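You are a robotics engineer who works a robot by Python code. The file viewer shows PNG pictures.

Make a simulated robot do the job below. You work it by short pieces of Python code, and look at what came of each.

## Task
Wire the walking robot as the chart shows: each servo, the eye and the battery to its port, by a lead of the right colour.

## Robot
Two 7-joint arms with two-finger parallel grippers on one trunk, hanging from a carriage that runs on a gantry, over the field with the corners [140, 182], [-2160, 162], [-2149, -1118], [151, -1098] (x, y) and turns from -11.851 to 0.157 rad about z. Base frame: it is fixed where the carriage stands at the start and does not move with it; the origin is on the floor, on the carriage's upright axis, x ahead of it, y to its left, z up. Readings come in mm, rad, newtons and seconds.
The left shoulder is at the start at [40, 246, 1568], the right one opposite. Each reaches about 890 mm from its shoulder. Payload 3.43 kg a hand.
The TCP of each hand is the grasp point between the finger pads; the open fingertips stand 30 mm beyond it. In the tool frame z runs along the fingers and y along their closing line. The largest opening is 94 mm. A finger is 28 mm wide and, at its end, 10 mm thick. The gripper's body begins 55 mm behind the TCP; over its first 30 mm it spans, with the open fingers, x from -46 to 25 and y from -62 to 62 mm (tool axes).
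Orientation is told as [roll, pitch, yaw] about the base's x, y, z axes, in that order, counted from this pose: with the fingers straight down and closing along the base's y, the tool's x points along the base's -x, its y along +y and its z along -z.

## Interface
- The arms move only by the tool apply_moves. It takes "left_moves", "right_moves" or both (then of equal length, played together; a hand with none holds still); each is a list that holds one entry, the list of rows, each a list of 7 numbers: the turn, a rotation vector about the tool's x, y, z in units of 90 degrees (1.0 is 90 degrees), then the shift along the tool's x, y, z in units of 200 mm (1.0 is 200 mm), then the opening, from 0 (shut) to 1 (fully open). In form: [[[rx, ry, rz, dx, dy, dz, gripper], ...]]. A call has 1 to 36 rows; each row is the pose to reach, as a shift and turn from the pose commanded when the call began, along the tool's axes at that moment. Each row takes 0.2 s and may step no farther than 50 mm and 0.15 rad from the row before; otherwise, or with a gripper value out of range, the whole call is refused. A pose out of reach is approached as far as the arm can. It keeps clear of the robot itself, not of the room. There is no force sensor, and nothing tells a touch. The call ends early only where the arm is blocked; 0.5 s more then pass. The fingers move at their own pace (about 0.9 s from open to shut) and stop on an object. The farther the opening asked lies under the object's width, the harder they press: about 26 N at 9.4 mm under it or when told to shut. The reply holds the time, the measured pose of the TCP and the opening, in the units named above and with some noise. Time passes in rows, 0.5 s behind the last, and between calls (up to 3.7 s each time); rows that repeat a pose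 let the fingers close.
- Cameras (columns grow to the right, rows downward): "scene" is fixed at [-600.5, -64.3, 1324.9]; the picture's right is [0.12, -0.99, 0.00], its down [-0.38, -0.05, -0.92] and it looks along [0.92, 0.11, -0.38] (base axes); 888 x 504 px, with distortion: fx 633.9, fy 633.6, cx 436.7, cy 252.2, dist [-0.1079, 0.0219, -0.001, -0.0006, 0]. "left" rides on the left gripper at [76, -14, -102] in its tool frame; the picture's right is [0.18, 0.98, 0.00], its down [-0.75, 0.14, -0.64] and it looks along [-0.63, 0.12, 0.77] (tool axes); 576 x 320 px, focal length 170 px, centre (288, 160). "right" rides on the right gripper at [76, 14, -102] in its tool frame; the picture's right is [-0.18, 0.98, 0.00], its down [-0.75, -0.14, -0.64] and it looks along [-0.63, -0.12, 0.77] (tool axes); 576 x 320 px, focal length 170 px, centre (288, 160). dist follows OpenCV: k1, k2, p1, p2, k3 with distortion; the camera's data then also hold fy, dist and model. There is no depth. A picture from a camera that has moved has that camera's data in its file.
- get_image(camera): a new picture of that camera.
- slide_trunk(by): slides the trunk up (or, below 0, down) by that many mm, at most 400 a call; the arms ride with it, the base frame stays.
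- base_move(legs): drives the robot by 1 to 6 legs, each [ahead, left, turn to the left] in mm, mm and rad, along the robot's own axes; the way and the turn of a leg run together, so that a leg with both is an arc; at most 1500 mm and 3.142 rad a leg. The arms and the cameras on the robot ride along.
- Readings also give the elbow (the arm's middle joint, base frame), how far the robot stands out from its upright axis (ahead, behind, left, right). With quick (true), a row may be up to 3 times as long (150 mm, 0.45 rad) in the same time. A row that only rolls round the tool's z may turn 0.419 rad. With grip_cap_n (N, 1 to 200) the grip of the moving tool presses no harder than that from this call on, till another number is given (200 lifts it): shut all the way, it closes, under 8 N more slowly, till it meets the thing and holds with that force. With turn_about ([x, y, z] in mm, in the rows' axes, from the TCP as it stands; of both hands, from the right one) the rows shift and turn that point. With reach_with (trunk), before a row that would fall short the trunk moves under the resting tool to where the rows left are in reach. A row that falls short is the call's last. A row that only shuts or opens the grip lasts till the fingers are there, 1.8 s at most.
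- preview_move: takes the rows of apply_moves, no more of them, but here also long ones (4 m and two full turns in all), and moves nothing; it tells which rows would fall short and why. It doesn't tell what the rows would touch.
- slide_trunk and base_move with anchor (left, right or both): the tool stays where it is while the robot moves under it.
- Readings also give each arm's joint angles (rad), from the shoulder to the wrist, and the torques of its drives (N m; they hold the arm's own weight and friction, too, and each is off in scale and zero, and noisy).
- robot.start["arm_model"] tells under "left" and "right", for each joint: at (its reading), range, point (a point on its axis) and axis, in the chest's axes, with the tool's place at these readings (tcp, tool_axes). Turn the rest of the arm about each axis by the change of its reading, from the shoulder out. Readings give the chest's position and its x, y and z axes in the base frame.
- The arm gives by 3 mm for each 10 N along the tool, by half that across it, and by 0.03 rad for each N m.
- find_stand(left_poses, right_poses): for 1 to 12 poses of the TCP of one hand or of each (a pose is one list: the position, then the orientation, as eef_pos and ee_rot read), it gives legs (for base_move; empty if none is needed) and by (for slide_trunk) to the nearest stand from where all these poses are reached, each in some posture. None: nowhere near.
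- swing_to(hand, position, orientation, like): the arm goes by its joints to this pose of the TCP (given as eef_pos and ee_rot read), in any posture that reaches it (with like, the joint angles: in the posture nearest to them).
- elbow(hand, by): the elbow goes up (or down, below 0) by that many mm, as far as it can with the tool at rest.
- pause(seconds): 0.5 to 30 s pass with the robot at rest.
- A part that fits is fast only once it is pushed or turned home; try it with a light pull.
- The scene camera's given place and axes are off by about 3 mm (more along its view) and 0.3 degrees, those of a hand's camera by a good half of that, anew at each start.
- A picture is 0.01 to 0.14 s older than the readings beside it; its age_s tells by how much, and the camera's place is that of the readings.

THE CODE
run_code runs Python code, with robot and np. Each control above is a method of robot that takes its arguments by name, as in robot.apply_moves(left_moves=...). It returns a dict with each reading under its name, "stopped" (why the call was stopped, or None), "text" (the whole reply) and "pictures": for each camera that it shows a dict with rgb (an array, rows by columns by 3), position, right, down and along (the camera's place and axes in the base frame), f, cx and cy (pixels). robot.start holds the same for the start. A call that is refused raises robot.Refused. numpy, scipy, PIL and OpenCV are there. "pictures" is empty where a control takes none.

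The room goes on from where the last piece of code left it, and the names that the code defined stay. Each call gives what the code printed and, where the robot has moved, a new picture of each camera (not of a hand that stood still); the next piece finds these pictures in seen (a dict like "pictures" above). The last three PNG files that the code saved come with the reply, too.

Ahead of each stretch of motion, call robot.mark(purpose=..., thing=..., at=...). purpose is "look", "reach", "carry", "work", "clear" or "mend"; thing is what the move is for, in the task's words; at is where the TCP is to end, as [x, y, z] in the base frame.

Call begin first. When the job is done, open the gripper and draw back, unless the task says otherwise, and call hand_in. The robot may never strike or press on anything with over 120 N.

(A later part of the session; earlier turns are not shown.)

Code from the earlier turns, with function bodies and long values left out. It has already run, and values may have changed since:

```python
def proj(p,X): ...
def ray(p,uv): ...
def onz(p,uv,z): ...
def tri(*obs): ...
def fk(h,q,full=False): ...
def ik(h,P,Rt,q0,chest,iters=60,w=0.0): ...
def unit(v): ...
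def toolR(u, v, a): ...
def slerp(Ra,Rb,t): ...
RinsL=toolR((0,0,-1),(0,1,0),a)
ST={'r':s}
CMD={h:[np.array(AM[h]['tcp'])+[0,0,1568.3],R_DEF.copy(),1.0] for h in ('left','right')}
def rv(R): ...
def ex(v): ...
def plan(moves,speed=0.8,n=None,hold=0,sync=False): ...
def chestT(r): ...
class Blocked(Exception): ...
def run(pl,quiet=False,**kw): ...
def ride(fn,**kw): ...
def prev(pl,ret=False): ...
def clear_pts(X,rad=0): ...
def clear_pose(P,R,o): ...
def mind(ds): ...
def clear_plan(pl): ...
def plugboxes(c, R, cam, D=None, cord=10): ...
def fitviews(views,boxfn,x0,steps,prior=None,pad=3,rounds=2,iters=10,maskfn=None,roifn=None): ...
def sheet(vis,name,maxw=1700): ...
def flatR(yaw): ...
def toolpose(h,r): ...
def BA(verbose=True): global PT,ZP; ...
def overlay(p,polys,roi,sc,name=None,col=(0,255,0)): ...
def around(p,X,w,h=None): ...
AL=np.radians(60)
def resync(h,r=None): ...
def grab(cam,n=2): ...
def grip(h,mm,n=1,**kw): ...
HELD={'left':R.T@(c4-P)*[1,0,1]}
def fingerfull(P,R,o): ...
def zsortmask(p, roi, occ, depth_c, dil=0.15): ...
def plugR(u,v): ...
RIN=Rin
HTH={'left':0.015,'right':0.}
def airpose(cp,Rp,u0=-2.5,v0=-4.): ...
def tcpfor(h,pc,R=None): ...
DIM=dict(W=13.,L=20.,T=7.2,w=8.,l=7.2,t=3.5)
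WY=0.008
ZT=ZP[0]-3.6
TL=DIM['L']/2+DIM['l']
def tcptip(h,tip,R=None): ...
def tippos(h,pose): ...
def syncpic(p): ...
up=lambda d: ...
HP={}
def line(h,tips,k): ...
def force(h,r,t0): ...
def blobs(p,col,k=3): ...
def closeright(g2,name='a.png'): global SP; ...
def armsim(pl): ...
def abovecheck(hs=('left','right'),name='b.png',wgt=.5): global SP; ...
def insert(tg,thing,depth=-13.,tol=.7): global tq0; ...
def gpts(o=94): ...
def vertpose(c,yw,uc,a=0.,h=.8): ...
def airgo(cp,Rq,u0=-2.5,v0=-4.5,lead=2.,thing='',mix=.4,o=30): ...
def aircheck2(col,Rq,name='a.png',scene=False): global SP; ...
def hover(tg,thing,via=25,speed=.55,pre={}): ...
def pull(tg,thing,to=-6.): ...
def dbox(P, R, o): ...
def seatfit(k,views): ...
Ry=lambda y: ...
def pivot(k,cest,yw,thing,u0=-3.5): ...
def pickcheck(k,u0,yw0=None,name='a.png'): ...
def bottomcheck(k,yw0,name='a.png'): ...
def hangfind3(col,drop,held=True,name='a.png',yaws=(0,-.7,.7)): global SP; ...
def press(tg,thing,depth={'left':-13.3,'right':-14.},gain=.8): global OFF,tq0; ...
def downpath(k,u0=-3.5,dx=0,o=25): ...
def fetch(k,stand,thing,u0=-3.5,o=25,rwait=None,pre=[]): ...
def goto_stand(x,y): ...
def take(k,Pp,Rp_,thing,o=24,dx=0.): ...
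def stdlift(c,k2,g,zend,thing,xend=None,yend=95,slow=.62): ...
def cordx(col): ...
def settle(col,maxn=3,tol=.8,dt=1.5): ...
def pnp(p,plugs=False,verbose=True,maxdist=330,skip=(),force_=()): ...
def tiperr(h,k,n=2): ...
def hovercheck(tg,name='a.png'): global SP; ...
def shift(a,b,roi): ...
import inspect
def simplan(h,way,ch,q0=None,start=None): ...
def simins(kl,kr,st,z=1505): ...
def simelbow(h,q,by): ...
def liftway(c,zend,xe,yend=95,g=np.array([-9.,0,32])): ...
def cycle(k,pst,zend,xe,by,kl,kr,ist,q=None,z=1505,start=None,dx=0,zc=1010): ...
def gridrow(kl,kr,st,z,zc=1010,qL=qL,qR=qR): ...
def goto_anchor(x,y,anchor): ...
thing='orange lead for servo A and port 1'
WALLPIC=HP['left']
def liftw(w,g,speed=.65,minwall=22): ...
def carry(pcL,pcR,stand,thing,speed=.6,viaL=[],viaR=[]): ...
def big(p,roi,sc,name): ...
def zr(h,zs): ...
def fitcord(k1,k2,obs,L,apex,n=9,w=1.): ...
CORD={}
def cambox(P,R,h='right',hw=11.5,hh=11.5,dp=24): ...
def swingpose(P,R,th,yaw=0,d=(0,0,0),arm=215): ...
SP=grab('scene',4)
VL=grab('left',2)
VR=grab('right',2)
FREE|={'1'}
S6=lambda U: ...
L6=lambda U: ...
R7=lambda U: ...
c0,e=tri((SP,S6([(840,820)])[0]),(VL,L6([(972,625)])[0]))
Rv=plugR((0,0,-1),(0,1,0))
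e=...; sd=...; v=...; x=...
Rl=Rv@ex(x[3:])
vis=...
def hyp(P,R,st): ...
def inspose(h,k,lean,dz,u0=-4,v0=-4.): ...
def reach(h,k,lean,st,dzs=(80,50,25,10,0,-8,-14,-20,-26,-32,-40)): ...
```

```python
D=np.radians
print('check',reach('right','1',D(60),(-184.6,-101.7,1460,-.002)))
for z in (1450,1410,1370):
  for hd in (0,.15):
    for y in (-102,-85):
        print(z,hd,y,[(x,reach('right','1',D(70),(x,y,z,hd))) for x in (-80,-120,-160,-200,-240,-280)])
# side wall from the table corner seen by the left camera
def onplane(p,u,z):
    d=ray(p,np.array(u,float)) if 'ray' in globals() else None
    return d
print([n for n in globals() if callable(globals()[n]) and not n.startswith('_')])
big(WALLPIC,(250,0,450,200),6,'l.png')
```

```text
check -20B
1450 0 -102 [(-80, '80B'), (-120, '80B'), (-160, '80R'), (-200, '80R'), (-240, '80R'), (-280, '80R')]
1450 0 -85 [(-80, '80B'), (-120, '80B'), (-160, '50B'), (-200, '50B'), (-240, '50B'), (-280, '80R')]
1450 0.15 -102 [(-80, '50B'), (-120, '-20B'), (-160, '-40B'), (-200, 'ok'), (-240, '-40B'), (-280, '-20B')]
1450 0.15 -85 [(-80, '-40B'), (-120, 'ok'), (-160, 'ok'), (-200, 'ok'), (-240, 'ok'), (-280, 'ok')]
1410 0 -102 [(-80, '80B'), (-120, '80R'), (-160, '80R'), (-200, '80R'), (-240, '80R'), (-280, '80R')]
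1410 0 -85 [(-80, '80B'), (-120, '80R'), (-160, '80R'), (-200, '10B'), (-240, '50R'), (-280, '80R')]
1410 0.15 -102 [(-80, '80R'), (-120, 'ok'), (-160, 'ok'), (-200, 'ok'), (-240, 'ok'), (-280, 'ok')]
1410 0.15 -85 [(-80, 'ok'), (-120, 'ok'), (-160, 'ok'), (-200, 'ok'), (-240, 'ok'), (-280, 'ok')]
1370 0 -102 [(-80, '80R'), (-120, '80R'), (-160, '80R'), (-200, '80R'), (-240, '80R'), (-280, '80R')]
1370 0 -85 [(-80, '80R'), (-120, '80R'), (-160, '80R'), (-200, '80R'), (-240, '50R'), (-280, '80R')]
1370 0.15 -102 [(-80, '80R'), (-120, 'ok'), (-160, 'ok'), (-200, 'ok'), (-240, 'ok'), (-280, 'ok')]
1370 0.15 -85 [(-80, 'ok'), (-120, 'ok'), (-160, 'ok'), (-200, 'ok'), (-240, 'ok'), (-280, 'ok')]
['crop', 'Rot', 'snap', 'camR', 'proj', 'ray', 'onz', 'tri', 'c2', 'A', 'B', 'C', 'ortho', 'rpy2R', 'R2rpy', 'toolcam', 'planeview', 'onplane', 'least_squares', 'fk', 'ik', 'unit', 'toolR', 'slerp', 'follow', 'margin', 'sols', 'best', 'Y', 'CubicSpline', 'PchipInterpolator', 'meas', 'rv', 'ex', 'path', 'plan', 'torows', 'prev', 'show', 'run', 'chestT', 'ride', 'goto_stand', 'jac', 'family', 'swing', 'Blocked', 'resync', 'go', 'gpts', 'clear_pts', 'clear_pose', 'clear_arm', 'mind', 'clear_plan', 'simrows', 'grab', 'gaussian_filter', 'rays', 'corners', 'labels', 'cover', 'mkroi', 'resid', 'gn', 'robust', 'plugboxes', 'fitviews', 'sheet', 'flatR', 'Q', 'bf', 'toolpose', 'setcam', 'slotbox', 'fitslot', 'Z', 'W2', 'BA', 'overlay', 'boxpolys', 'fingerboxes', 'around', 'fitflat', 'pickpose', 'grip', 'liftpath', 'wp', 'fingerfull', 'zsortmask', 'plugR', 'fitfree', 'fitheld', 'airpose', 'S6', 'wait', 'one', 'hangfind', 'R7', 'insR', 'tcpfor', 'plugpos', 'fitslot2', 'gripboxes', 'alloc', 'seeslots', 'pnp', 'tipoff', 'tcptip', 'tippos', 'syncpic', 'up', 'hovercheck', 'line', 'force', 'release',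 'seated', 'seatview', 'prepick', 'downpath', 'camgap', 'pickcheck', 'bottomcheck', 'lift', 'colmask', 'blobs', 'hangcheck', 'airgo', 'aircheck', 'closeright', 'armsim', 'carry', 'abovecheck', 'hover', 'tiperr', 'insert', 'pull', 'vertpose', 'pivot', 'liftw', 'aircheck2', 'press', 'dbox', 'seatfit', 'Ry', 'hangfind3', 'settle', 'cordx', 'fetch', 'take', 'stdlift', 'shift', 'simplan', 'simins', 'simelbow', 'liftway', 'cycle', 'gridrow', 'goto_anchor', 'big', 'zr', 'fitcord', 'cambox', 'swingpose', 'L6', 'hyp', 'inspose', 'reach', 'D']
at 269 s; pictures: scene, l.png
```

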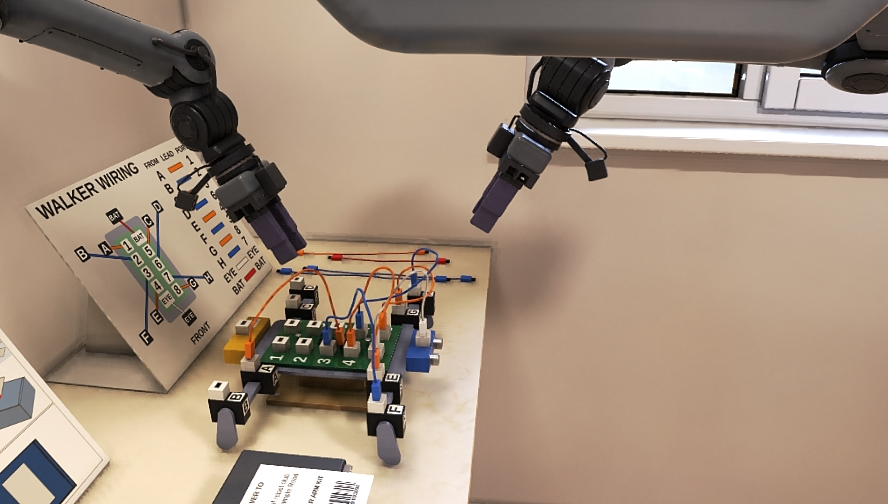

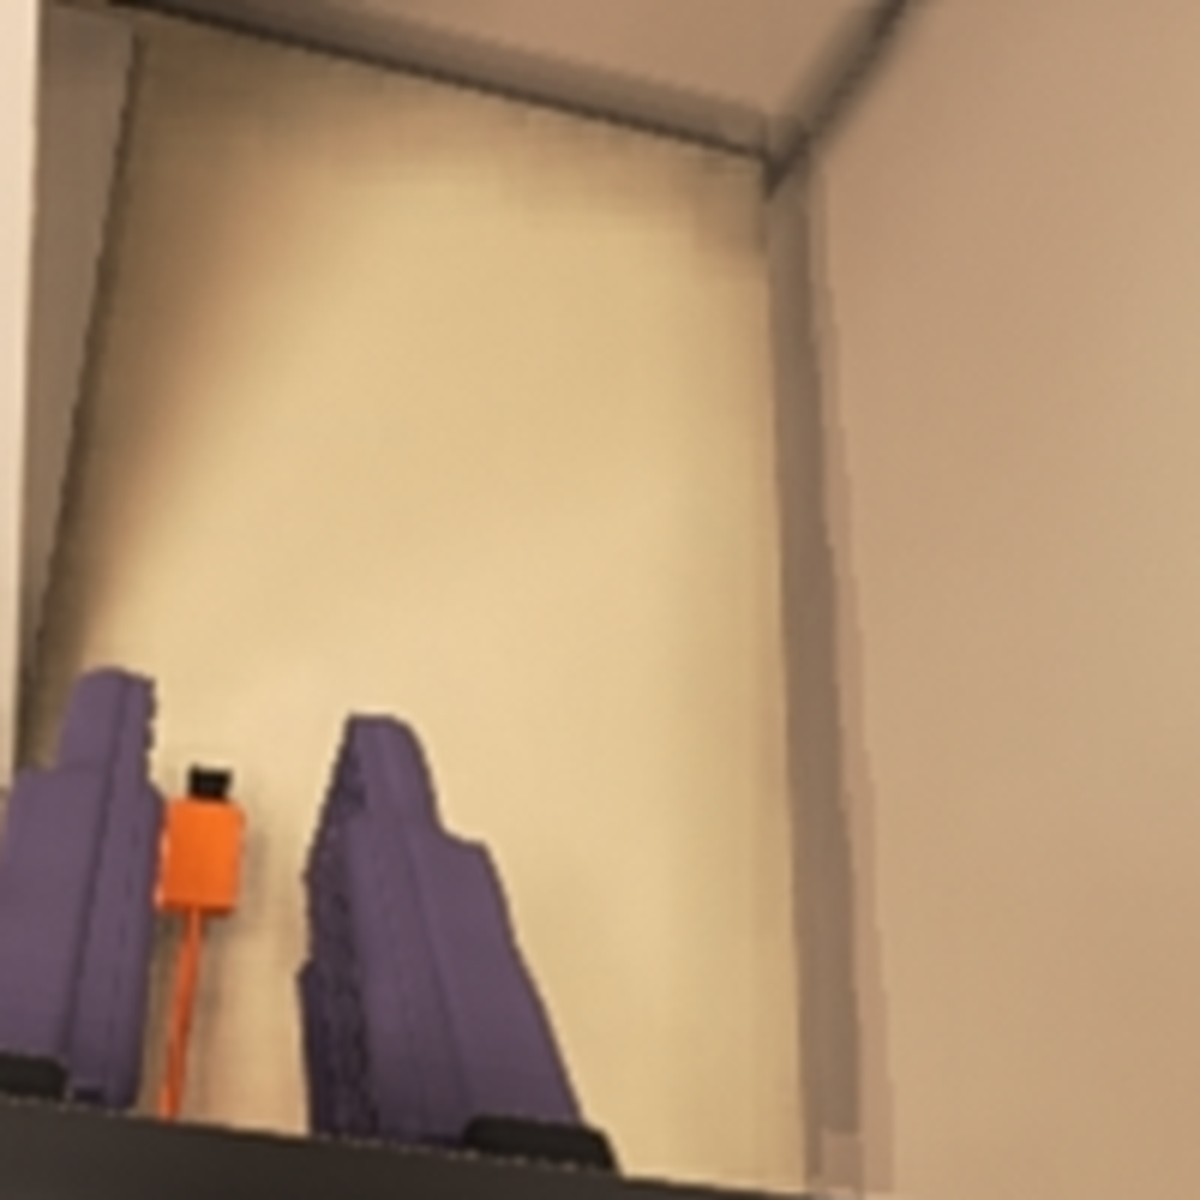

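```python
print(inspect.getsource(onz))
W6=lambda U:np.array(U,float)/6+[250,0]-.5
for u in [(768,155),(120,0),(450,78),(785,600),(805,1150)]: print(u,onz(WALLPIC,W6([u])[0],ZT))
# wall corner: vertical line seen by both cameras
ds=[]
for p,U in ((WALLPIC,W6([(800,140),(850,70),(900,10)])),(SP,np.array([(184.5,10),(187.5,40)]))):
    for u in U:
        d=np.ravel(ray(p,u)); ds.append((p['position'][:2],unit(d[:2]))); print(unit(d[:2]))
A_=np.array([[-d[1],d[0]] for o,d in ds]); b_=np.array([[-d[1],d[0]]@o for o,d in ds]); print('corner',np.linalg.lstsq(A_,b_,rcond=None)[0])
big(SP,(160,0,230,160),8,'s.png')
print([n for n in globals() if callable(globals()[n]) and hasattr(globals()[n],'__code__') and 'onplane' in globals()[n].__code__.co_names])
```

```text
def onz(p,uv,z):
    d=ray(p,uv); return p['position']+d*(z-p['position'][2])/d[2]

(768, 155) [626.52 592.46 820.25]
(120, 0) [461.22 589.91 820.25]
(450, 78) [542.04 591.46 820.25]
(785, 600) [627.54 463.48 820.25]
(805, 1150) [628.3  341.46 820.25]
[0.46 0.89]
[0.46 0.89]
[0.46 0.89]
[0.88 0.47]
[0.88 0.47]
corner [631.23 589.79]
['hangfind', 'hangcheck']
at 269 s; pictures: s.png
```

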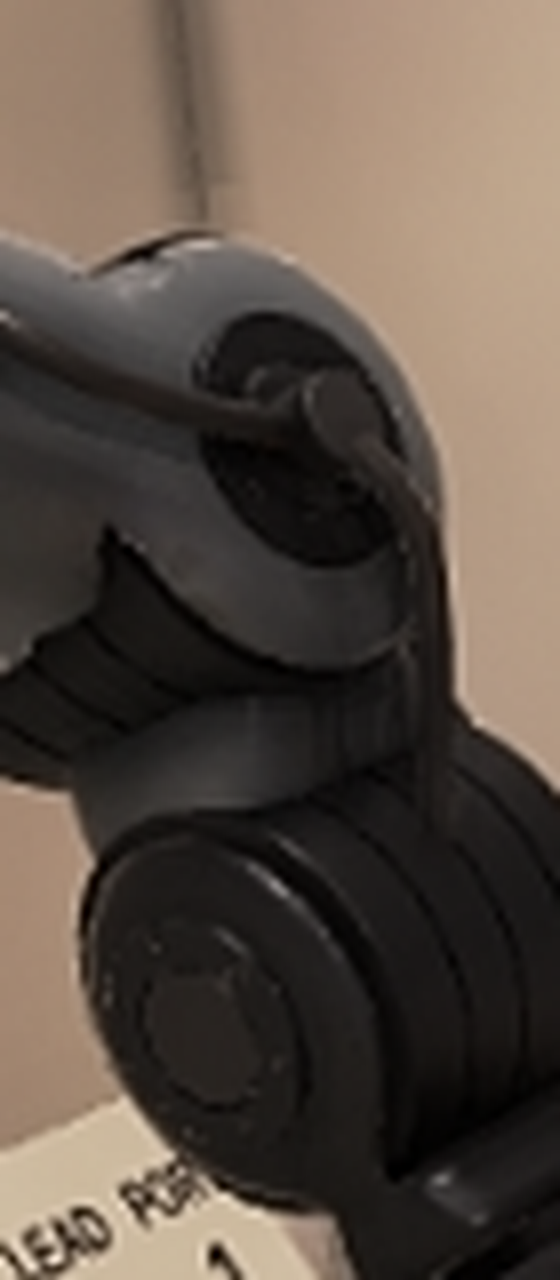

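```python
src=inspect.getsource(clear_pts).replace("'wallx':640-x,'wally':585-y","'wallx':630-x,'wally':585-y"); exec(src)
src=inspect.getsource(pnp).replace('abs(R[2,2]+.866)<.06','abs(R[2,2]+.88)<.09'); exec(src)
def headA(): 
    A=chestT(ST['r'])[1]; return ex([0,0,np.arctan2(A[1,0],A[0,0])])
def clear_arm(h,q,ch,A=None):
    A=headA() if A is None else A; p,R,pts,ax=fk(h,q,True); pts=pts@A.T+ch
    X=np.vstack([np.linspace(pts[3],pts[4],6),pts[5],pts[6]]); rad=np.r_[72,62,55,50,50,55,52,40]
    return clear_pts(X,rad)
def simrows(h,q,rows,ch,A=None):
    A=headA() if A is None else A; ch=np.array(ch,float); qs=[];cl=[];worst=0
    for P,R,o in rows:
        q,e,pts=ik(h,A.T@(P-ch),A.T@R,q,np.zeros(3),15); qs.append(q); cl.append(clear_arm(h,q,ch,A)); worst=max(worst,e)
    return np.array(qs),mind(cl),worst,pts@A.T+ch
P,R=VR['tp']; pts=lambda L:np.array([P+R@np.array(a,float) for a in L])
polys=[pts([(-25,y,-55),(25,y,-55),(25,y,-72),(-25,y,-72)]) for y in (62,)]+[pts([(-46,y,-82),(-20,y,-82),(-20,y,-120),(-46,y,-120)]) for y in (20,-20)]+[cambox(P,R)[[4,5,7,6]]]
sheet([overlay(SP,polys,(460,80,620,240),7)],'a.png')
for a in (60,68,70,73):
    for k in ('1','2'):
        P,R=inspose('right',k,D(a),-8.2,-3,-3.5); cb=cambox(P,R); print(a,k,'cam',cb.min(0).round(),cb.max(0).round(),'box corner',(P+R@[-46,0,-82]-PT[k]).round(),'body low edge',(P+R@[25,0,-55]).round())
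```

```text
60 1 cam [ 53.  62. 970.] [  81.   94. 1002.] box corner [  0. -21. 125.] body low edge [ 82. 157. 967.]
60 2 cam [ 53.  29. 970.] [  81.   62. 1002.] box corner [  0. -21. 125.] body low edge [ 83. 125. 967.]
68 1 cam [ 53.  72. 991.] [  81.  107. 1023.] box corner [  0.  -5. 128.] body low edge [ 82. 165. 977.]
68 2 cam [ 53.  40. 991.] [  81.   75. 1023.] box corner [  0.  -5. 128.] body low edge [ 83. 133. 977.]
70 1 cam [ 53.  76. 996.] [  81.  110. 1029.] box corner [  0.  -1. 128.] body low edge [ 82. 168. 979.]
70 2 cam [ 53.  44. 996.] [  81.   78. 1029.] box corner [  0.  -1. 128.] body low edge [ 83. 136. 979.]
73 1 cam [  53.   81. 1003.] [  81.  116. 1036.] box corner [  0.   5. 128.] body low edge [ 82. 171. 982.]
73 2 cam [  53.   49. 1003.] [  81.   84. 1036.] box corner [  0.   5. 128.] body low edge [ 83. 139. 982.]
at 269 s; pictures: a.png
```

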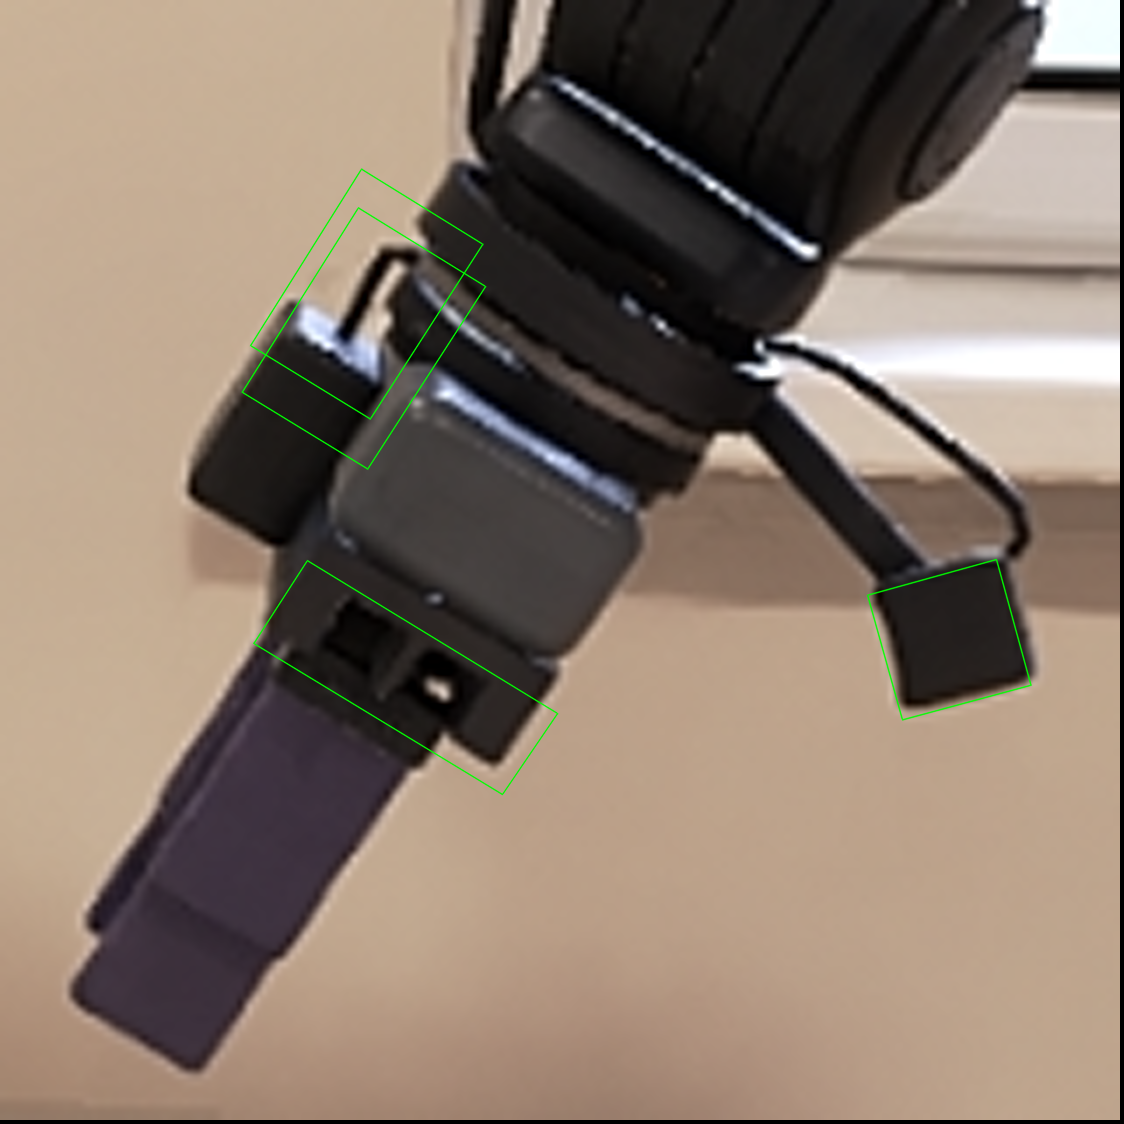

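```python
def goto_pose(x,y,hd,anchor=None):
    c,A=chestT(ST['r']); yaw=np.arctan2(A[1,0],A[0,0]); tr=hd-yaw; tr=tr if abs(tr)>.012 else 0.; dw=np.array([x-c[0],y-c[1],0]); d=ex([0,0,yaw+tr/2]).T@dw
    if tr: d=d*(tr/2)/np.sin(tr/2)
    for h in CMD:
        if h==anchor: continue
        P,R=toolpose(h,ST['r']); cl=mind([clear_pose(c+dw*t+ex([0,0,tr*t])@(P-c),ex([0,0,tr*t])@R,ST['r'][h+'_opening']) for t in np.linspace(0,1,8)])
        if min(cl.values())<15: raise Blocked('base move: %s %s'%(h,cl))
        q=np.array(ST['r'][h+'_joint angles']); cl=mind([clear_arm(h,q,c+dw*t,ex([0,0,yaw+tr*t])) for t in np.linspace(0,1,8)])
        if min(cl.values())<12: raise Blocked('base move arm: %s %s'%(h,cl))
    r=ride(robot.base_move,legs=[[float(d[0]),float(d[1]),float(tr)]],**({'anchor':anchor} if anchor else {})); resync('left'); resync('right'); return r
AR=D(68); RupR=toolR((0,0,-1),flatR(WY)@np.array([0,-1,0.]),AR)
robot.mark(purpose='mend',thing=thing,at=tcptip('left',PT['A']+up(-7.5))[0].tolist())
r=goto_pose(-190,-96,.145); print(r['robot x, y, heading'],r['stands out'])
HELD['left']=np.array([-8.3,0.3,31.2]); HTH['left']=0.
Pg,Rg=tcptip('left',PT['A']+[.8,-.5,-7.6])
pl=plan({'left':[((45,306,990),RinsL,27),(Pg-Rg[:,2]*28+up(3),Rg,27)],'right':[((120,45,1085),RupR,31)]},speed=.6); t=prev(pl); print(t,armsim(pl),clear_plan(pl))
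if 'every row' not in t or 'short' in t: raise Blocked(t)
r=run(pl); p=grab('left',3); HP['left']=p; pnp(p); SP=grab('scene',3); v=seatfit('A',[SP,p]); sheet(v,'a.png')
```

```text
left [ 126.8  303.7 1003. ] err [0.42 0.99 0.96] rot err [-1. -3.  1.] open 27.7 q [0.529, 1.265, -0.974, 1.744, -1.035, 0.175, 0.304] el [-151.4, 474.1, 1348.3]
right [ 171.9   16.7 1063.4] err [0.44 0.37 1.62] rot err [-2. -1. -3.] open 31.2 q [1.023, 0.414, -1.421, 1.85, -1.075, -0.361, 1.18] el [177.7, -400.3, 1286.1]
t 269.6 chest [-189.1, -97.0, 1448.6] stopped None
[[0.9896, 0.1436, 0.0001], [-0.1436, 0.9896, -0.0003], [-0.0002, 0.0003, 1.0]]
[-191.7, -96.6, 0.144] [460.0, 94.0, 635.0, 418.0]
every row is in reach {'left': ([0.33, 1.41, -1.07, 1.94, -0.81, 0.13, 0.19], [-192.0, 485.0, 1377.0], 187), 'right': ([1.09, 0.21, -1.46, 1.9, -1.32, -0.51, 1.65], [190.0, -330.0, 1295.0], 178)} {'left': {'table': 115, 'wallx': 450, 'wally': 133, 'sill': 525, 'walker': 24, 'chart': 40}, 'right': {'table': 211, 'wallx': 391, 'wally': 516, 'sill': 334, 'walker': 119, 'chart': 390}}
left [ 22.  281.2 968.6] err [-0.73  1.06  0.27] rot err [-1.  2. -0.] open 27.7 q [0.321, 1.412, -1.061, 1.934, -0.812, 0.131, 0.187] el [-195.1, 486.8, 1378.9]
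right [ 120.3   46.  1083.8] err [ 0.3  1.  -1.2] rot err [ 4. -6.  1.] open 31.2 q [1.143, 0.211, -1.515, 1.913, -1.26, -0.482, 1.665] el [195.0, -329.1, 1307.7]
t 271.5 chest [-189.2, -96.8, 1448.1] stopped None
left pnp [ 1.14 -0.31 -0.39 -0.19 -1.33 -1.44] [] ['C', 'bat', '5', 'BAT', '6', '1', 'D', 'B']
A [ 0.36 -0.39  0.64  0.05  0.13] 0.1 10.1
at 271 s; pictures: scene, right, left, a.png
```

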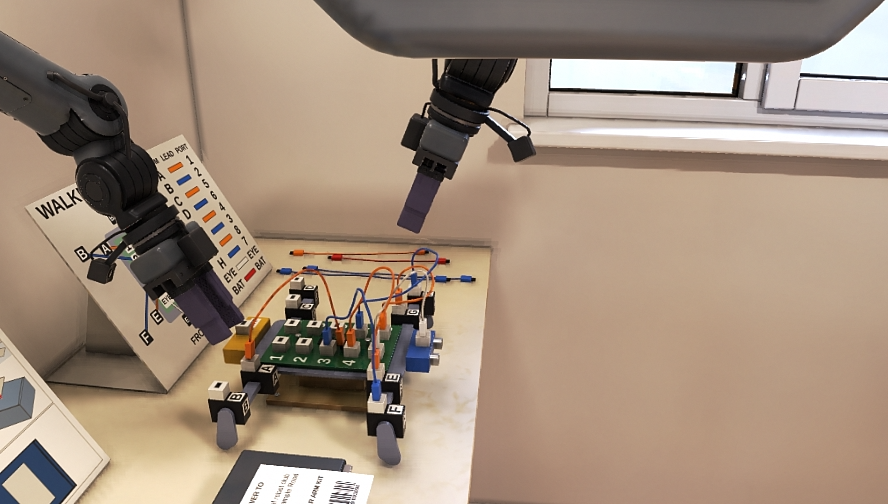

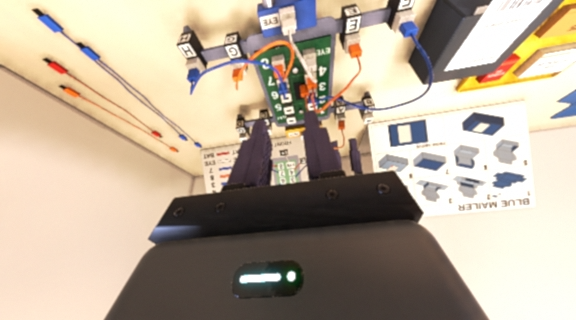

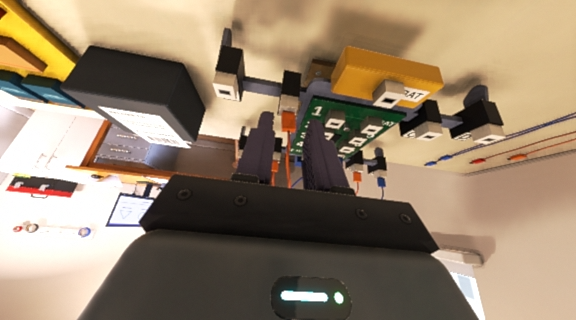

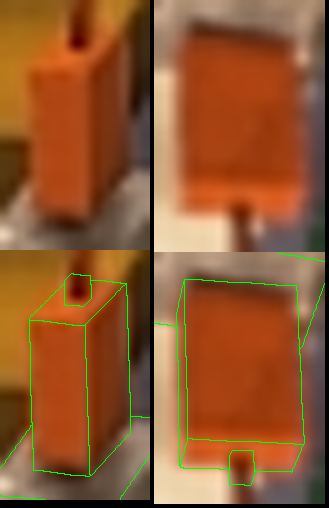

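```python
resync('right')
rows=[(*airpose(np.array([85,y,z]),plugR((0,0,-1),(0,-1,0)))[:1],RupR,.3) for y,z in ((150,1030),(195,990),(205,985))]+[(*inspose('right','1',AR,dz),.3) for dz in (50,25,10,0,-8,-14,-20,-26,-32,-40)]
t=prev({'right':rows}); print(t)
if 'every row' not in t: raise Blocked(t)
syncpic(HP['left']); Pg,Rg=tcptip('left',PT['A']+[.7,-.3,-7.5])
pl=plan({'left':[(Pg-Rg[:,2]*10+up(1),Rg,27.7),(Pg,Rg,27.7)]},speed=.35); pl={'left':[(P,R,CMD['left'][2]) for P,R,o in pl['left']]}
robot.mark(purpose='mend',thing=thing,at=Pg.tolist()); r=run(pl,quiet=True)
p=grab('left',2); HP['left']=p; pnp(p); e=tippos('left',p['tp'])-PT['A']; print('tip err',e)
if np.abs(e-[.7,-.3,-7.5]).max()>2.2: raise Blocked('off')
r=grip('left',0); print('opening',r['left_opening']); assert 12<r['left_opening']<14
tq0={'left':np.array(r['left_joint torques'])}
r=run({'left':line('left',[[.4,-.2,-3],[.2,0,3],[0,0,12],[0,0,20]],'A')},quiet=True); print(force('left',r,tq0['left']))
e=tiperr('left','A'); assert e[2]>15
way=[tcpfor('left',c) for c in ((40,228,1005),(72,203,1060),(90,192,1105),(91,205,1150),(86,240,1173))]
pl=plan({'left':[(P,R,0) for P,R in way]},speed=.5); pl={'left':[(P,R,0.) for P,R,o in pl['left']]}; t=prev(pl); print(t,armsim(pl),clear_plan(pl),len(pl['left']))
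if 'every row' not in t or 'short' in t: raise Blocked(t)
robot.mark(purpose='mend',thing=thing,at=way[-1][0].tolist()); r=run(pl); FREE|={'A'}
```

```text
every row is in reach
left pnp [ 1.98 -0.13 -0.03 -0.1  -1.22  0.01] [] ['C', '5', 'BAT', '6', '1', 'B']
tip err [ 0.5  -0.32 -6.33]
opening 12.8
[ 0.26  0.29 -0.01]
left A tip [-0.32 -0.84 20.38] ['C', 'bat', '5', 'BAT', '6', '1', 'D', 'B', '2']
every row is in reach {'left': ([0.72, 1.52, -0.74, 2.23, -1.29, 0.4, 0.61], [-191.0, 493.0, 1434.0], 186)} {'left': {'table': 121, 'wallx': 477, 'wally': 174, 'sill': 503, 'walker': 29, 'chart': 68}} 15
left [  85.3  263.8 1198.1] err [-0.22  1.02  2.23] rot err [4. 2. 3.] open 12.7 q [0.7, 1.517, -0.716, 2.229, -1.295, 0.396, 0.614] el [-190.4, 492.8, 1432.4]
t 278.1 chest [-189.3, -96.8, 1448.2] stopped None
at 278 s; pictures: scene, left
```

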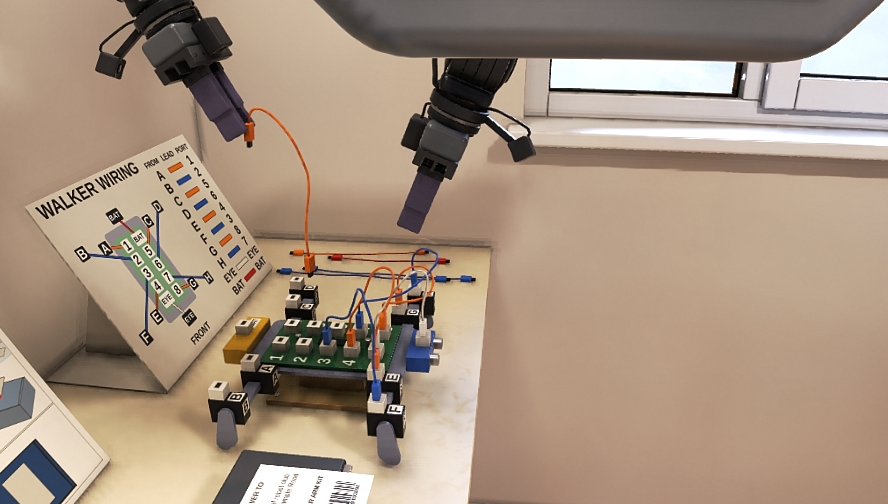

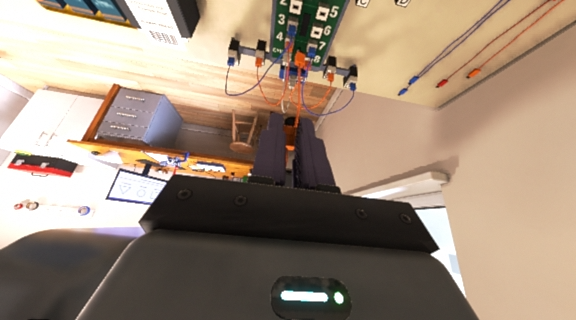

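```python
settle('o'); cp,Rq=hangfind3('o',186,yaws=(0,-.7,.7),name='b.png'); print(cp,HELD,HTH,ST['r']['t'])
```

```text
cord 31.12 29.89 t 280.5
cord 29.3 29.3 t 282.5
left held [-9.02  0.59 32.92] th 0.043 tip [ 0.2   0.59 47.44] sd [0.11 0.27 0.1  0.01] 10.5
  try 0 13.8 [  82.45  197.54 1005.55] yaw -0.21 u [ 0.04  0.11 -0.99]
  try -0.7 13.9 [  82.7   197.61 1005.43] yaw -0.22 u [ 0.05  0.11 -0.99]
  try 0.7 14.4 [  82.18  197.33 1006.47] yaw 0.81 u [-0.01  0.11 -0.99]
[  82.45  197.54 1005.55] {'left': array([-9.02,  0.59, 32.92]), 'right': array([-6.94,  0.21, 30.05])} {'left': np.float64(0.042644686629087894), 'right': np.float64(-0.022401897082067388)} 282.5
at 282 s; pictures: scene, b.png
```

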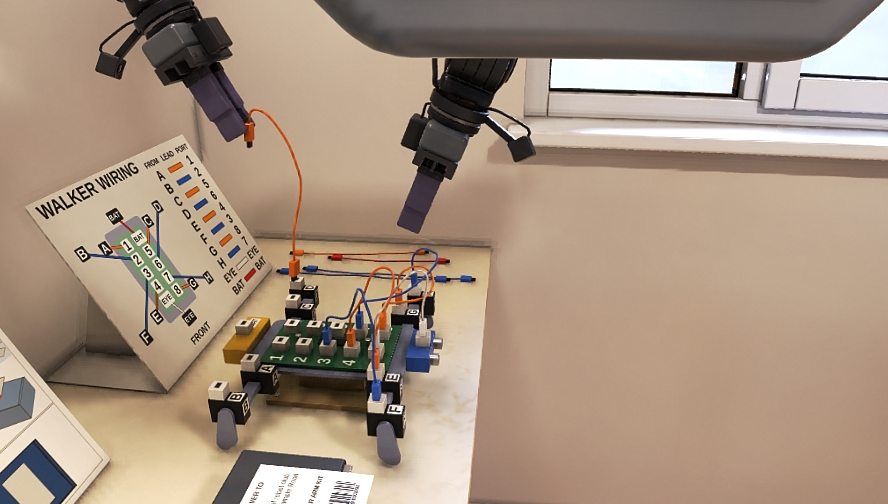

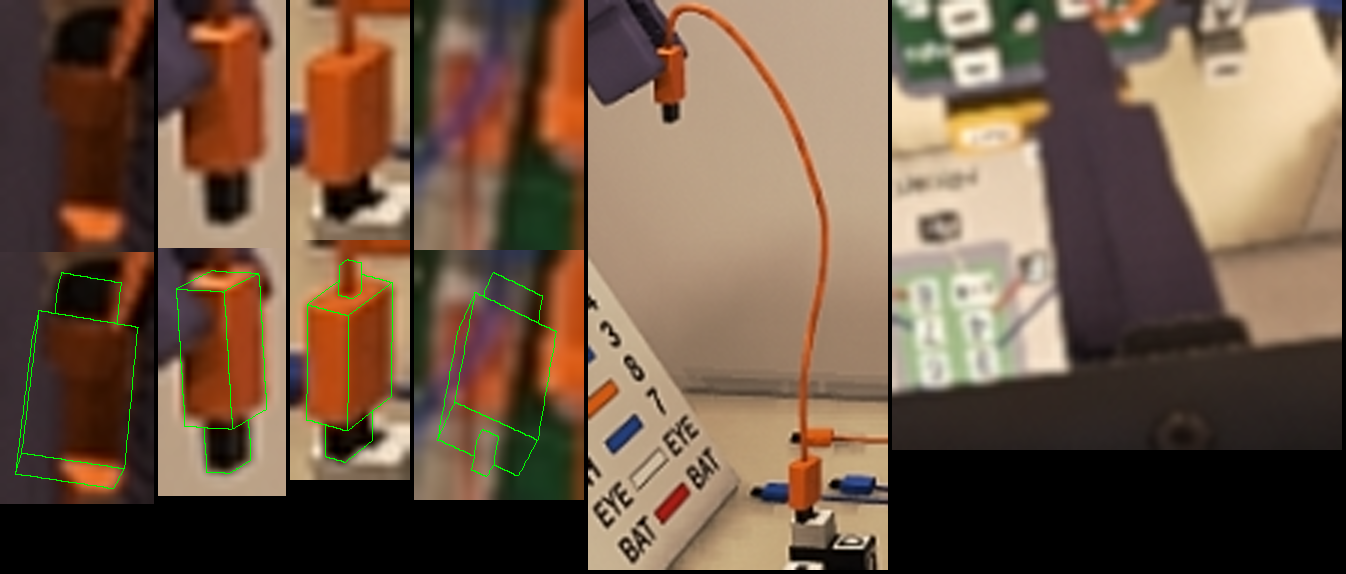

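```python
Lp=HP['left']; pnp(Lp); bs=blobs(Lp,'o',3); print([(b[0].round(1).tolist(),b[1]) for b in bs if 240<b[0][0]<340 and b[0][1]<110])
big(Lp,(260,20,340,130),9,'l.png')
us=proj(SP,cp)[0]
for b in bs:
    if 280<b[0][0]<320 and b[0][1]<90: print(b[0],tri((SP,us),(Lp,b[0])))
```

```text
left pnp [ 0.2 -0.5  0.   0.   0.   0. ]  []
[([301.5, 46.3], array([295,  35,  13,  28, 220], dtype=int32)), ([291.5, 49.5], array([290,  48,   3,   3,   9], dtype=int32)), ([258.9, 62.1], array([256,  58,   6,   8,  40], dtype=int32)), ([301.5, 69.5], array([300,  68,   3,   3,   9], dtype=int32)), ([330.8, 77.4], array([328,  74,   6,   7,  37], dtype=int32))]
[301.46  46.28] (array([ 96.34, 202.08, 999.79]), [array([ 0.5, -0.4]), array([-0.2, -0.7])])
[291.5  49.5] (array([  82.87,  197.42, 1005.61]), [array([ 0.2, -0.2]), array([-0.1, -0.2])])
[301.5  69.5] (array([  95.6 ,  190.24, 1012.35]), [array([ 8.5, -8.9]), array([ -3.1, -10.7])])
at 282 s; pictures: l.png
```

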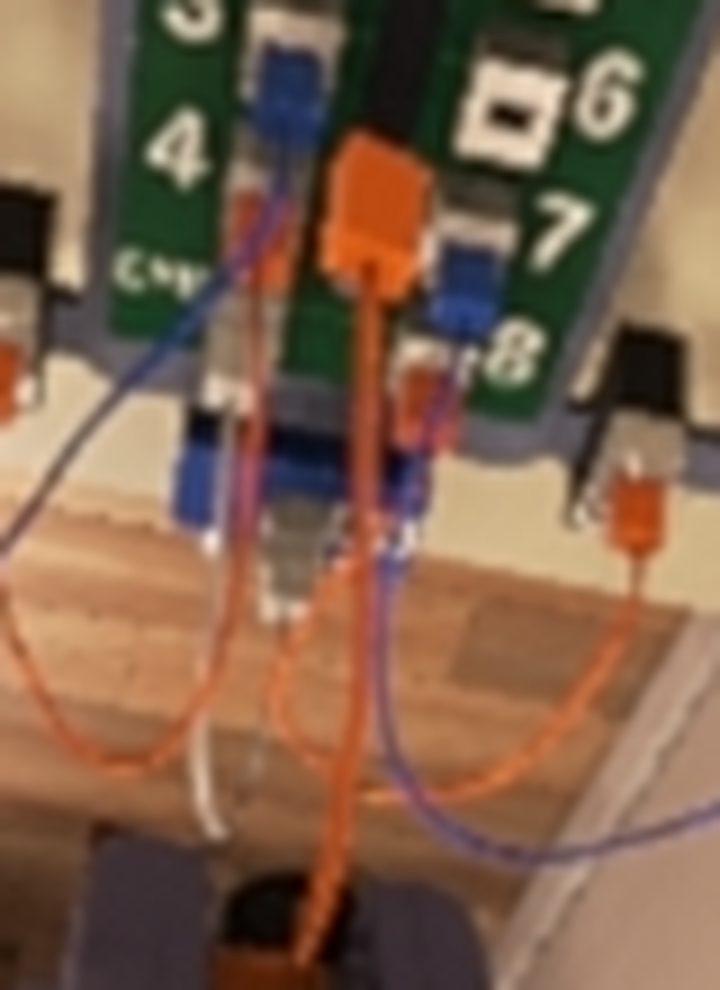

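```python
c0,e=tri((SP,us),(Lp,np.array([301.4,43.6]))); print(c0,e)
R0_=plugR((0,0,-1),ex([0,0,-.25])@[0,-1,0])
x,sd,e,v=fitviews([SP,Lp],lambda x,p:plugboxes(x[:3],R0_@ex(x[3:]),p['position'],cord=5),[*c0,0,0,0],[.4,.4,.4,.03,.06,.03],prior=lambda x:x[3:]/[.07,.5,.07]*8,pad=2,rounds=3,iters=8)
Rq=R0_@ex(x[3:]); cp=x[:3]; print(cp,sd,e,'yaw',np.arctan2(Rq[0,2],-Rq[1,2]),'u',Rq[:,1])
# cord against the planned hand
def airpose(cp,Rp,u0=-2.5,v0=-4.,a=None):
    u,v=Rp[:,1],Rp[:,2]; R=toolR(u,v,AL if a is None else a); c1=cp+u0*u+(v0-DIM['T']/2)*v
    return c1-R@[-14,0,30],R
ims=v
for a in (68,):
    P,R=airpose(cp,Rq,-3.3,-1.5,D(a)); pts=lambda L:np.array([P+R@np.array(a,float) for a in L])
    polys=[pts([(-46,0,-60),(-22,0,-60),(-22,0,-95),(-46,0,-95)]),pts([(-14,0,30),(14,0,30),(14,0,-55),(-14,0,-55)])]
    ims=ims+[overlay(SP,polys,(230,100,370,300),5)]; print(P,R[:,2],P+R@[-46,0,-60])
sheet(ims,'a.png')
```

```text
[ 96.3  203.45 998.6 ] [array([-0.4,  0.4]), array([0.1, 0.6])]
[ 96.52 202.95 998.78] [0.12 0.09 0.11 0.01 0.02 0.01] 10.868793310687598 yaw -0.24231874143183743 u [-0.01  0.09 -1.  ]
[  92.32  182.06 1022.87] [ 0.08  0.45 -0.89] [  98.2   194.8  1097.16]
at 282 s; pictures: a.png
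```

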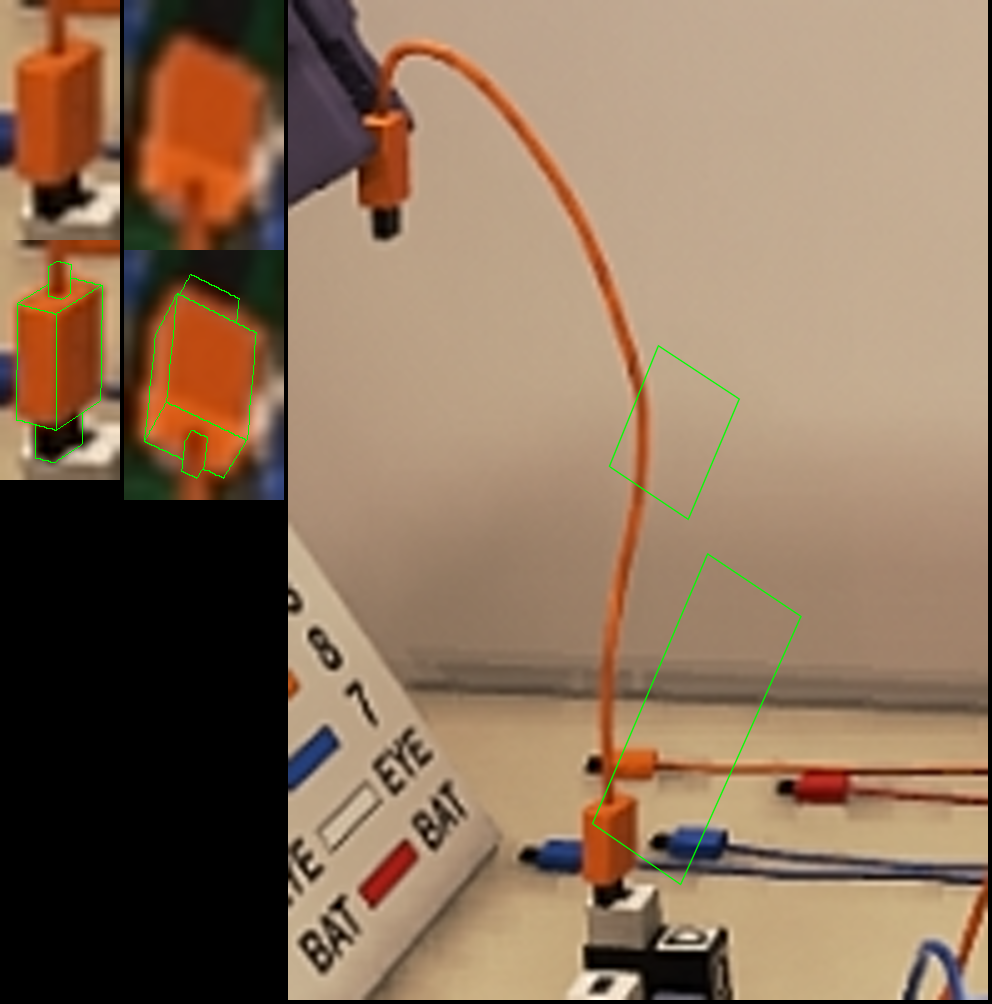

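```python
def airgo(cp,Rq,u0=-3,v0=-3.5,lead=0.,thing='',mix=0.,o=29,a=None,via=[],purpose='reach'):
    Rq2=slerp(Rq,plugR((0,0,-1),(0,-1,0)),mix); cp=cp+[0,lead,0]
    P,R=airpose(cp,Rq2,u0,v0,a); syncpic(HP['right'])
    pl=plan({'right':via+[(P+Rq2[:,2]*30+up(2),R,o+2),(P+Rq2[:,2]*8,R,o),(P,R,o)]},speed=.5); pl['right'].append(pl['right'][-1]); t=prev(pl); print(clear_plan(pl),armsim(pl),t)
    if 'every row' not in t: raise Blocked(t)
    robot.mark(purpose=purpose,thing=thing,at=P.tolist()); run(pl); return cp,Rq
def aircheck3(Rq,c0,name='a.png',scene=True,left=True):
    global SP
    p=grab('right',3); Lp=grab('left',2); SP=grab('scene',3); HP['right']=p; pnp(p,True,verbose=False); pnp(Lp,verbose=False); P,R=p['tp']; occ=fingerfull(P,R,ST['r']['right_opening'])
    def bf(x,q): return plugboxes(x[:3],Rq@ex(x[3:]),q['position'],cord=5)
    res=[]
    for dv in (0,-3,3):
        x,sd,e,v=fitviews([p]+[Lp]*left+[SP]*scene,bf,[*(c0+Rq[:,2]*dv),0,0,0],[.4,.4,.4,.03,.05,.03],prior=lambda x:x[3:]*[150,60,150],pad=2,rounds=4,iters=7,maskfn=lambda q,roi:zsortmask(q,roi,occ,c0-25*q['along'])); res.append((e,x,sd,v))
    e,x,sd,v=min(res,key=lambda t:t[0]); print([round(t[0],1) for t in res])
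    g=R.T@(x[:3]-P); Rn=Rq@ex(x[3:]); Ri=R.T@Rn; d=np.array([-14,0,30])-g; th=np.arctan2(Ri[0,1],Ri[2,1])-np.pi/6
    print('plug',x,'g',g,'u0',round(d@Ri[:,1],1),'v0',round(d@Ri[:,2]+3.6,1),'th',round(th,3),'rot off (plug axes)',rv((ex([0,th,0])@RIN).T@Ri),sd)
    sheet(v+[overlay(p,[],around(p,P+R@[0,0,20],50,35),6),overlay(SP,[],around(SP,x[:3]+up(55),45,70),4)],name); return x[:3],Rn,g,th
cp,Rq=airgo(cp,Rq,u0=-3.8,v0=-1.8,thing=thing,a=D(63),via=[((100,118,1058),RupR,31)],purpose='mend')
cp,Rq2,g2,th2=aircheck3(Rq,cp)
```

```text
{'right': {'table': 166, 'wallx': 449, 'wally': 371, 'sill': 394, 'walker': 75, 'chart': 235}} {'right': ([0.97, -0.06, -1.63, 1.55, -0.84, -0.7, 1.58], [151.0, -243.0, 1256.0], 178)} every row is in reach
right [  90.9  178.6 1020.2] err [-1.02 -2.09 -0.85] rot err [-3.  6. -4.] open 29.3 q [0.976, -0.061, -1.639, 1.553, -0.843, -0.688, 1.599] el [153.6, -241.3, 1258.6]
t 285.4 chest [-189.3, -96.8, 1448.3] stopped None
[np.float64(11.3), np.float64(10.3), np.float64(11.3)]
plug [ 96.63 207.25 996.47  -0.04   0.02   0.01] g [-11.14   2.24  35.62] u0 -6.3 v0 3.3 th -0.095 rot off (plug axes) [-0.    0.02  0.01] [0.06 0.09 0.07 0.01 0.01 0.  ]
at 285 s; pictures: scene, right, a.png
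```

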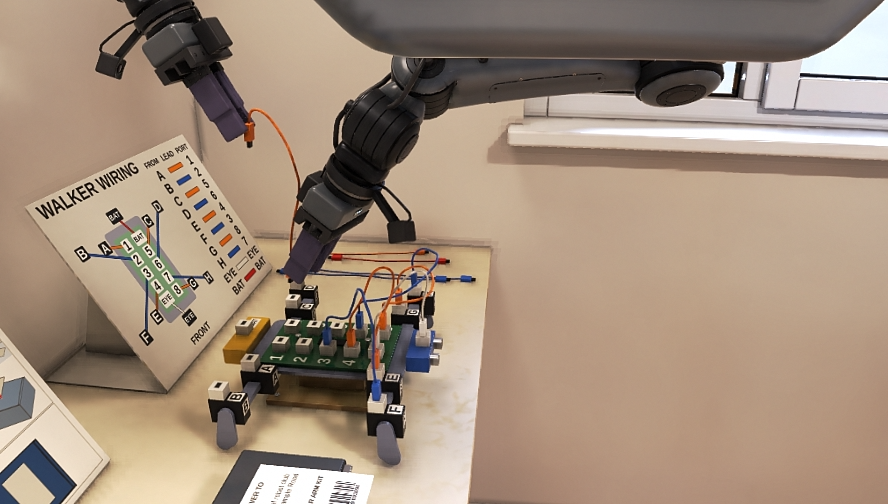

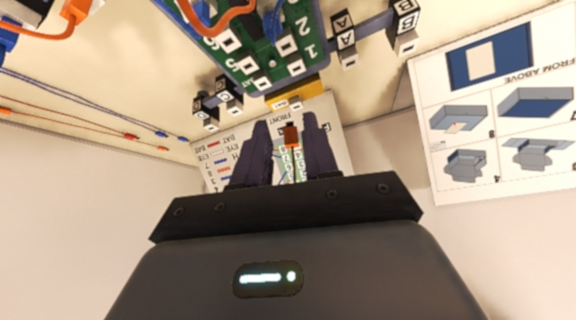

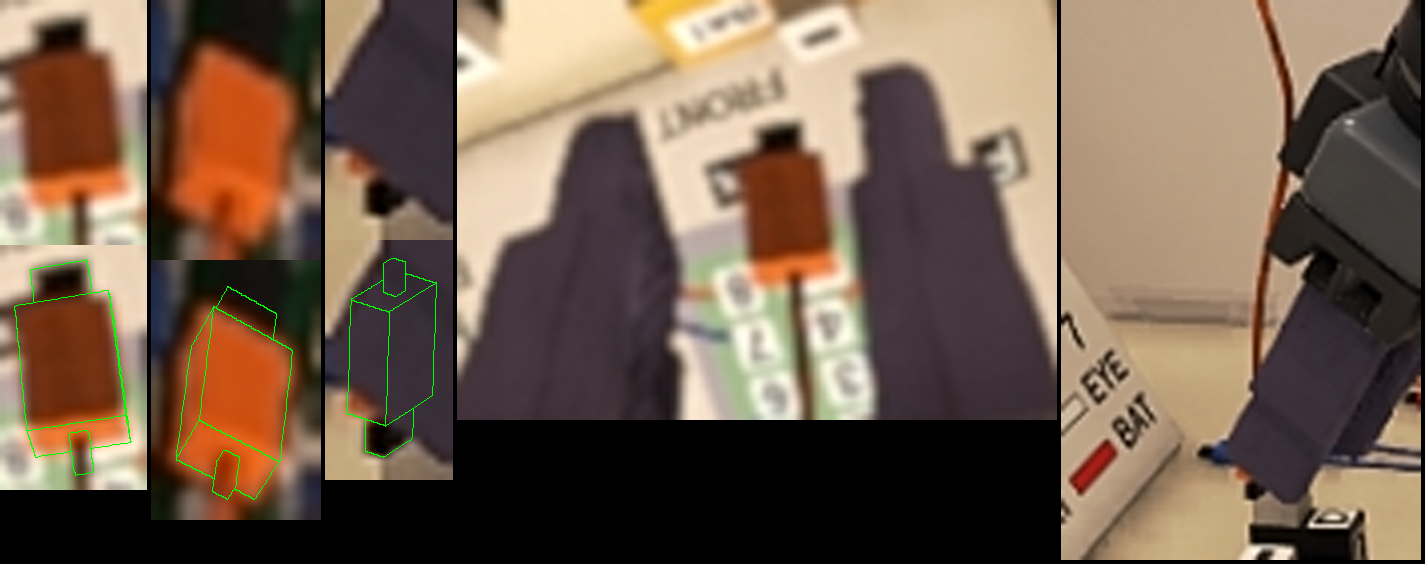

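```python
syncpic(HP['right']); P,R=CMD['right'][:2]; piv=P+R@[-46,0,-60]
Rn=R@ex([0,-.058,0]); Pn=piv-Rn@[-46,0,-60]+R[:,1]*1.8; g=Rn.T@(cp-Pn); Ri=Rn.T@Rq2; d=np.array([-14,0,30])-g
Pn=Pn+Rq2[:,1]*(-4.2-d@Ri[:,1]); g=Rn.T@(cp-Pn); d=np.array([-14,0,30])-g; print(Pn-P,g,d@Ri[:,1],d@Ri[:,2]+3.6)
o=CMD['right'][2]; pl={'right':[(P+(Pn-P)*t,slerp(R,Rn,t),o) for t in (.4,.85,1)]}; print(prev(pl))
robot.mark(purpose='mend',thing=thing,at=Pn.tolist()); r=run(pl)
cp,Rq2,g2,th2=aircheck3(Rq2,cp)
if -1.2<0 and abs(g2[1])<3.5:
    Ri=ex([0,th2,0])@RIN; d=np.array([-14,0,30])-g2; good=(d@Ri[:,2]+3.6<.6) and -5.6<d@Ri[:,1]<-1.5
    print('good',good)
    if good:
        r=grip('right',0); print('opening',r['right_opening'])
```

```text
[-0.69  5.03 -2.94] [-6.93  0.48 31.02] -4.200000000000049 -2.1770393362813407
every row is in reach
right [  89.5  184.8 1017.1] err [-2.76  0.69 -0.73] rot err [-0. -0.  4.] open 29.3 q [0.965, -0.044, -1.674, 1.564, -0.724, -0.693, 1.531] el [151.2, -249.0, 1253.5]
t 286.4 chest [-189.3, -96.9, 1448.3] stopped None
[np.float64(9.4), np.float64(9.4), np.float64(9.4)]
plug [ 96.67 207.17 996.44   0.     0.02   0.  ] g [-6.36 -0.76 30.04] u0 -3.6 v0 -3.1 th -0.033 rot off (plug axes) [-0.    0.03  0.02] [0.06 0.08 0.07 0.01 0.01 0.  ]
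good True
opening 12.9
at 287 s; pictures: scene, right, a.png
```

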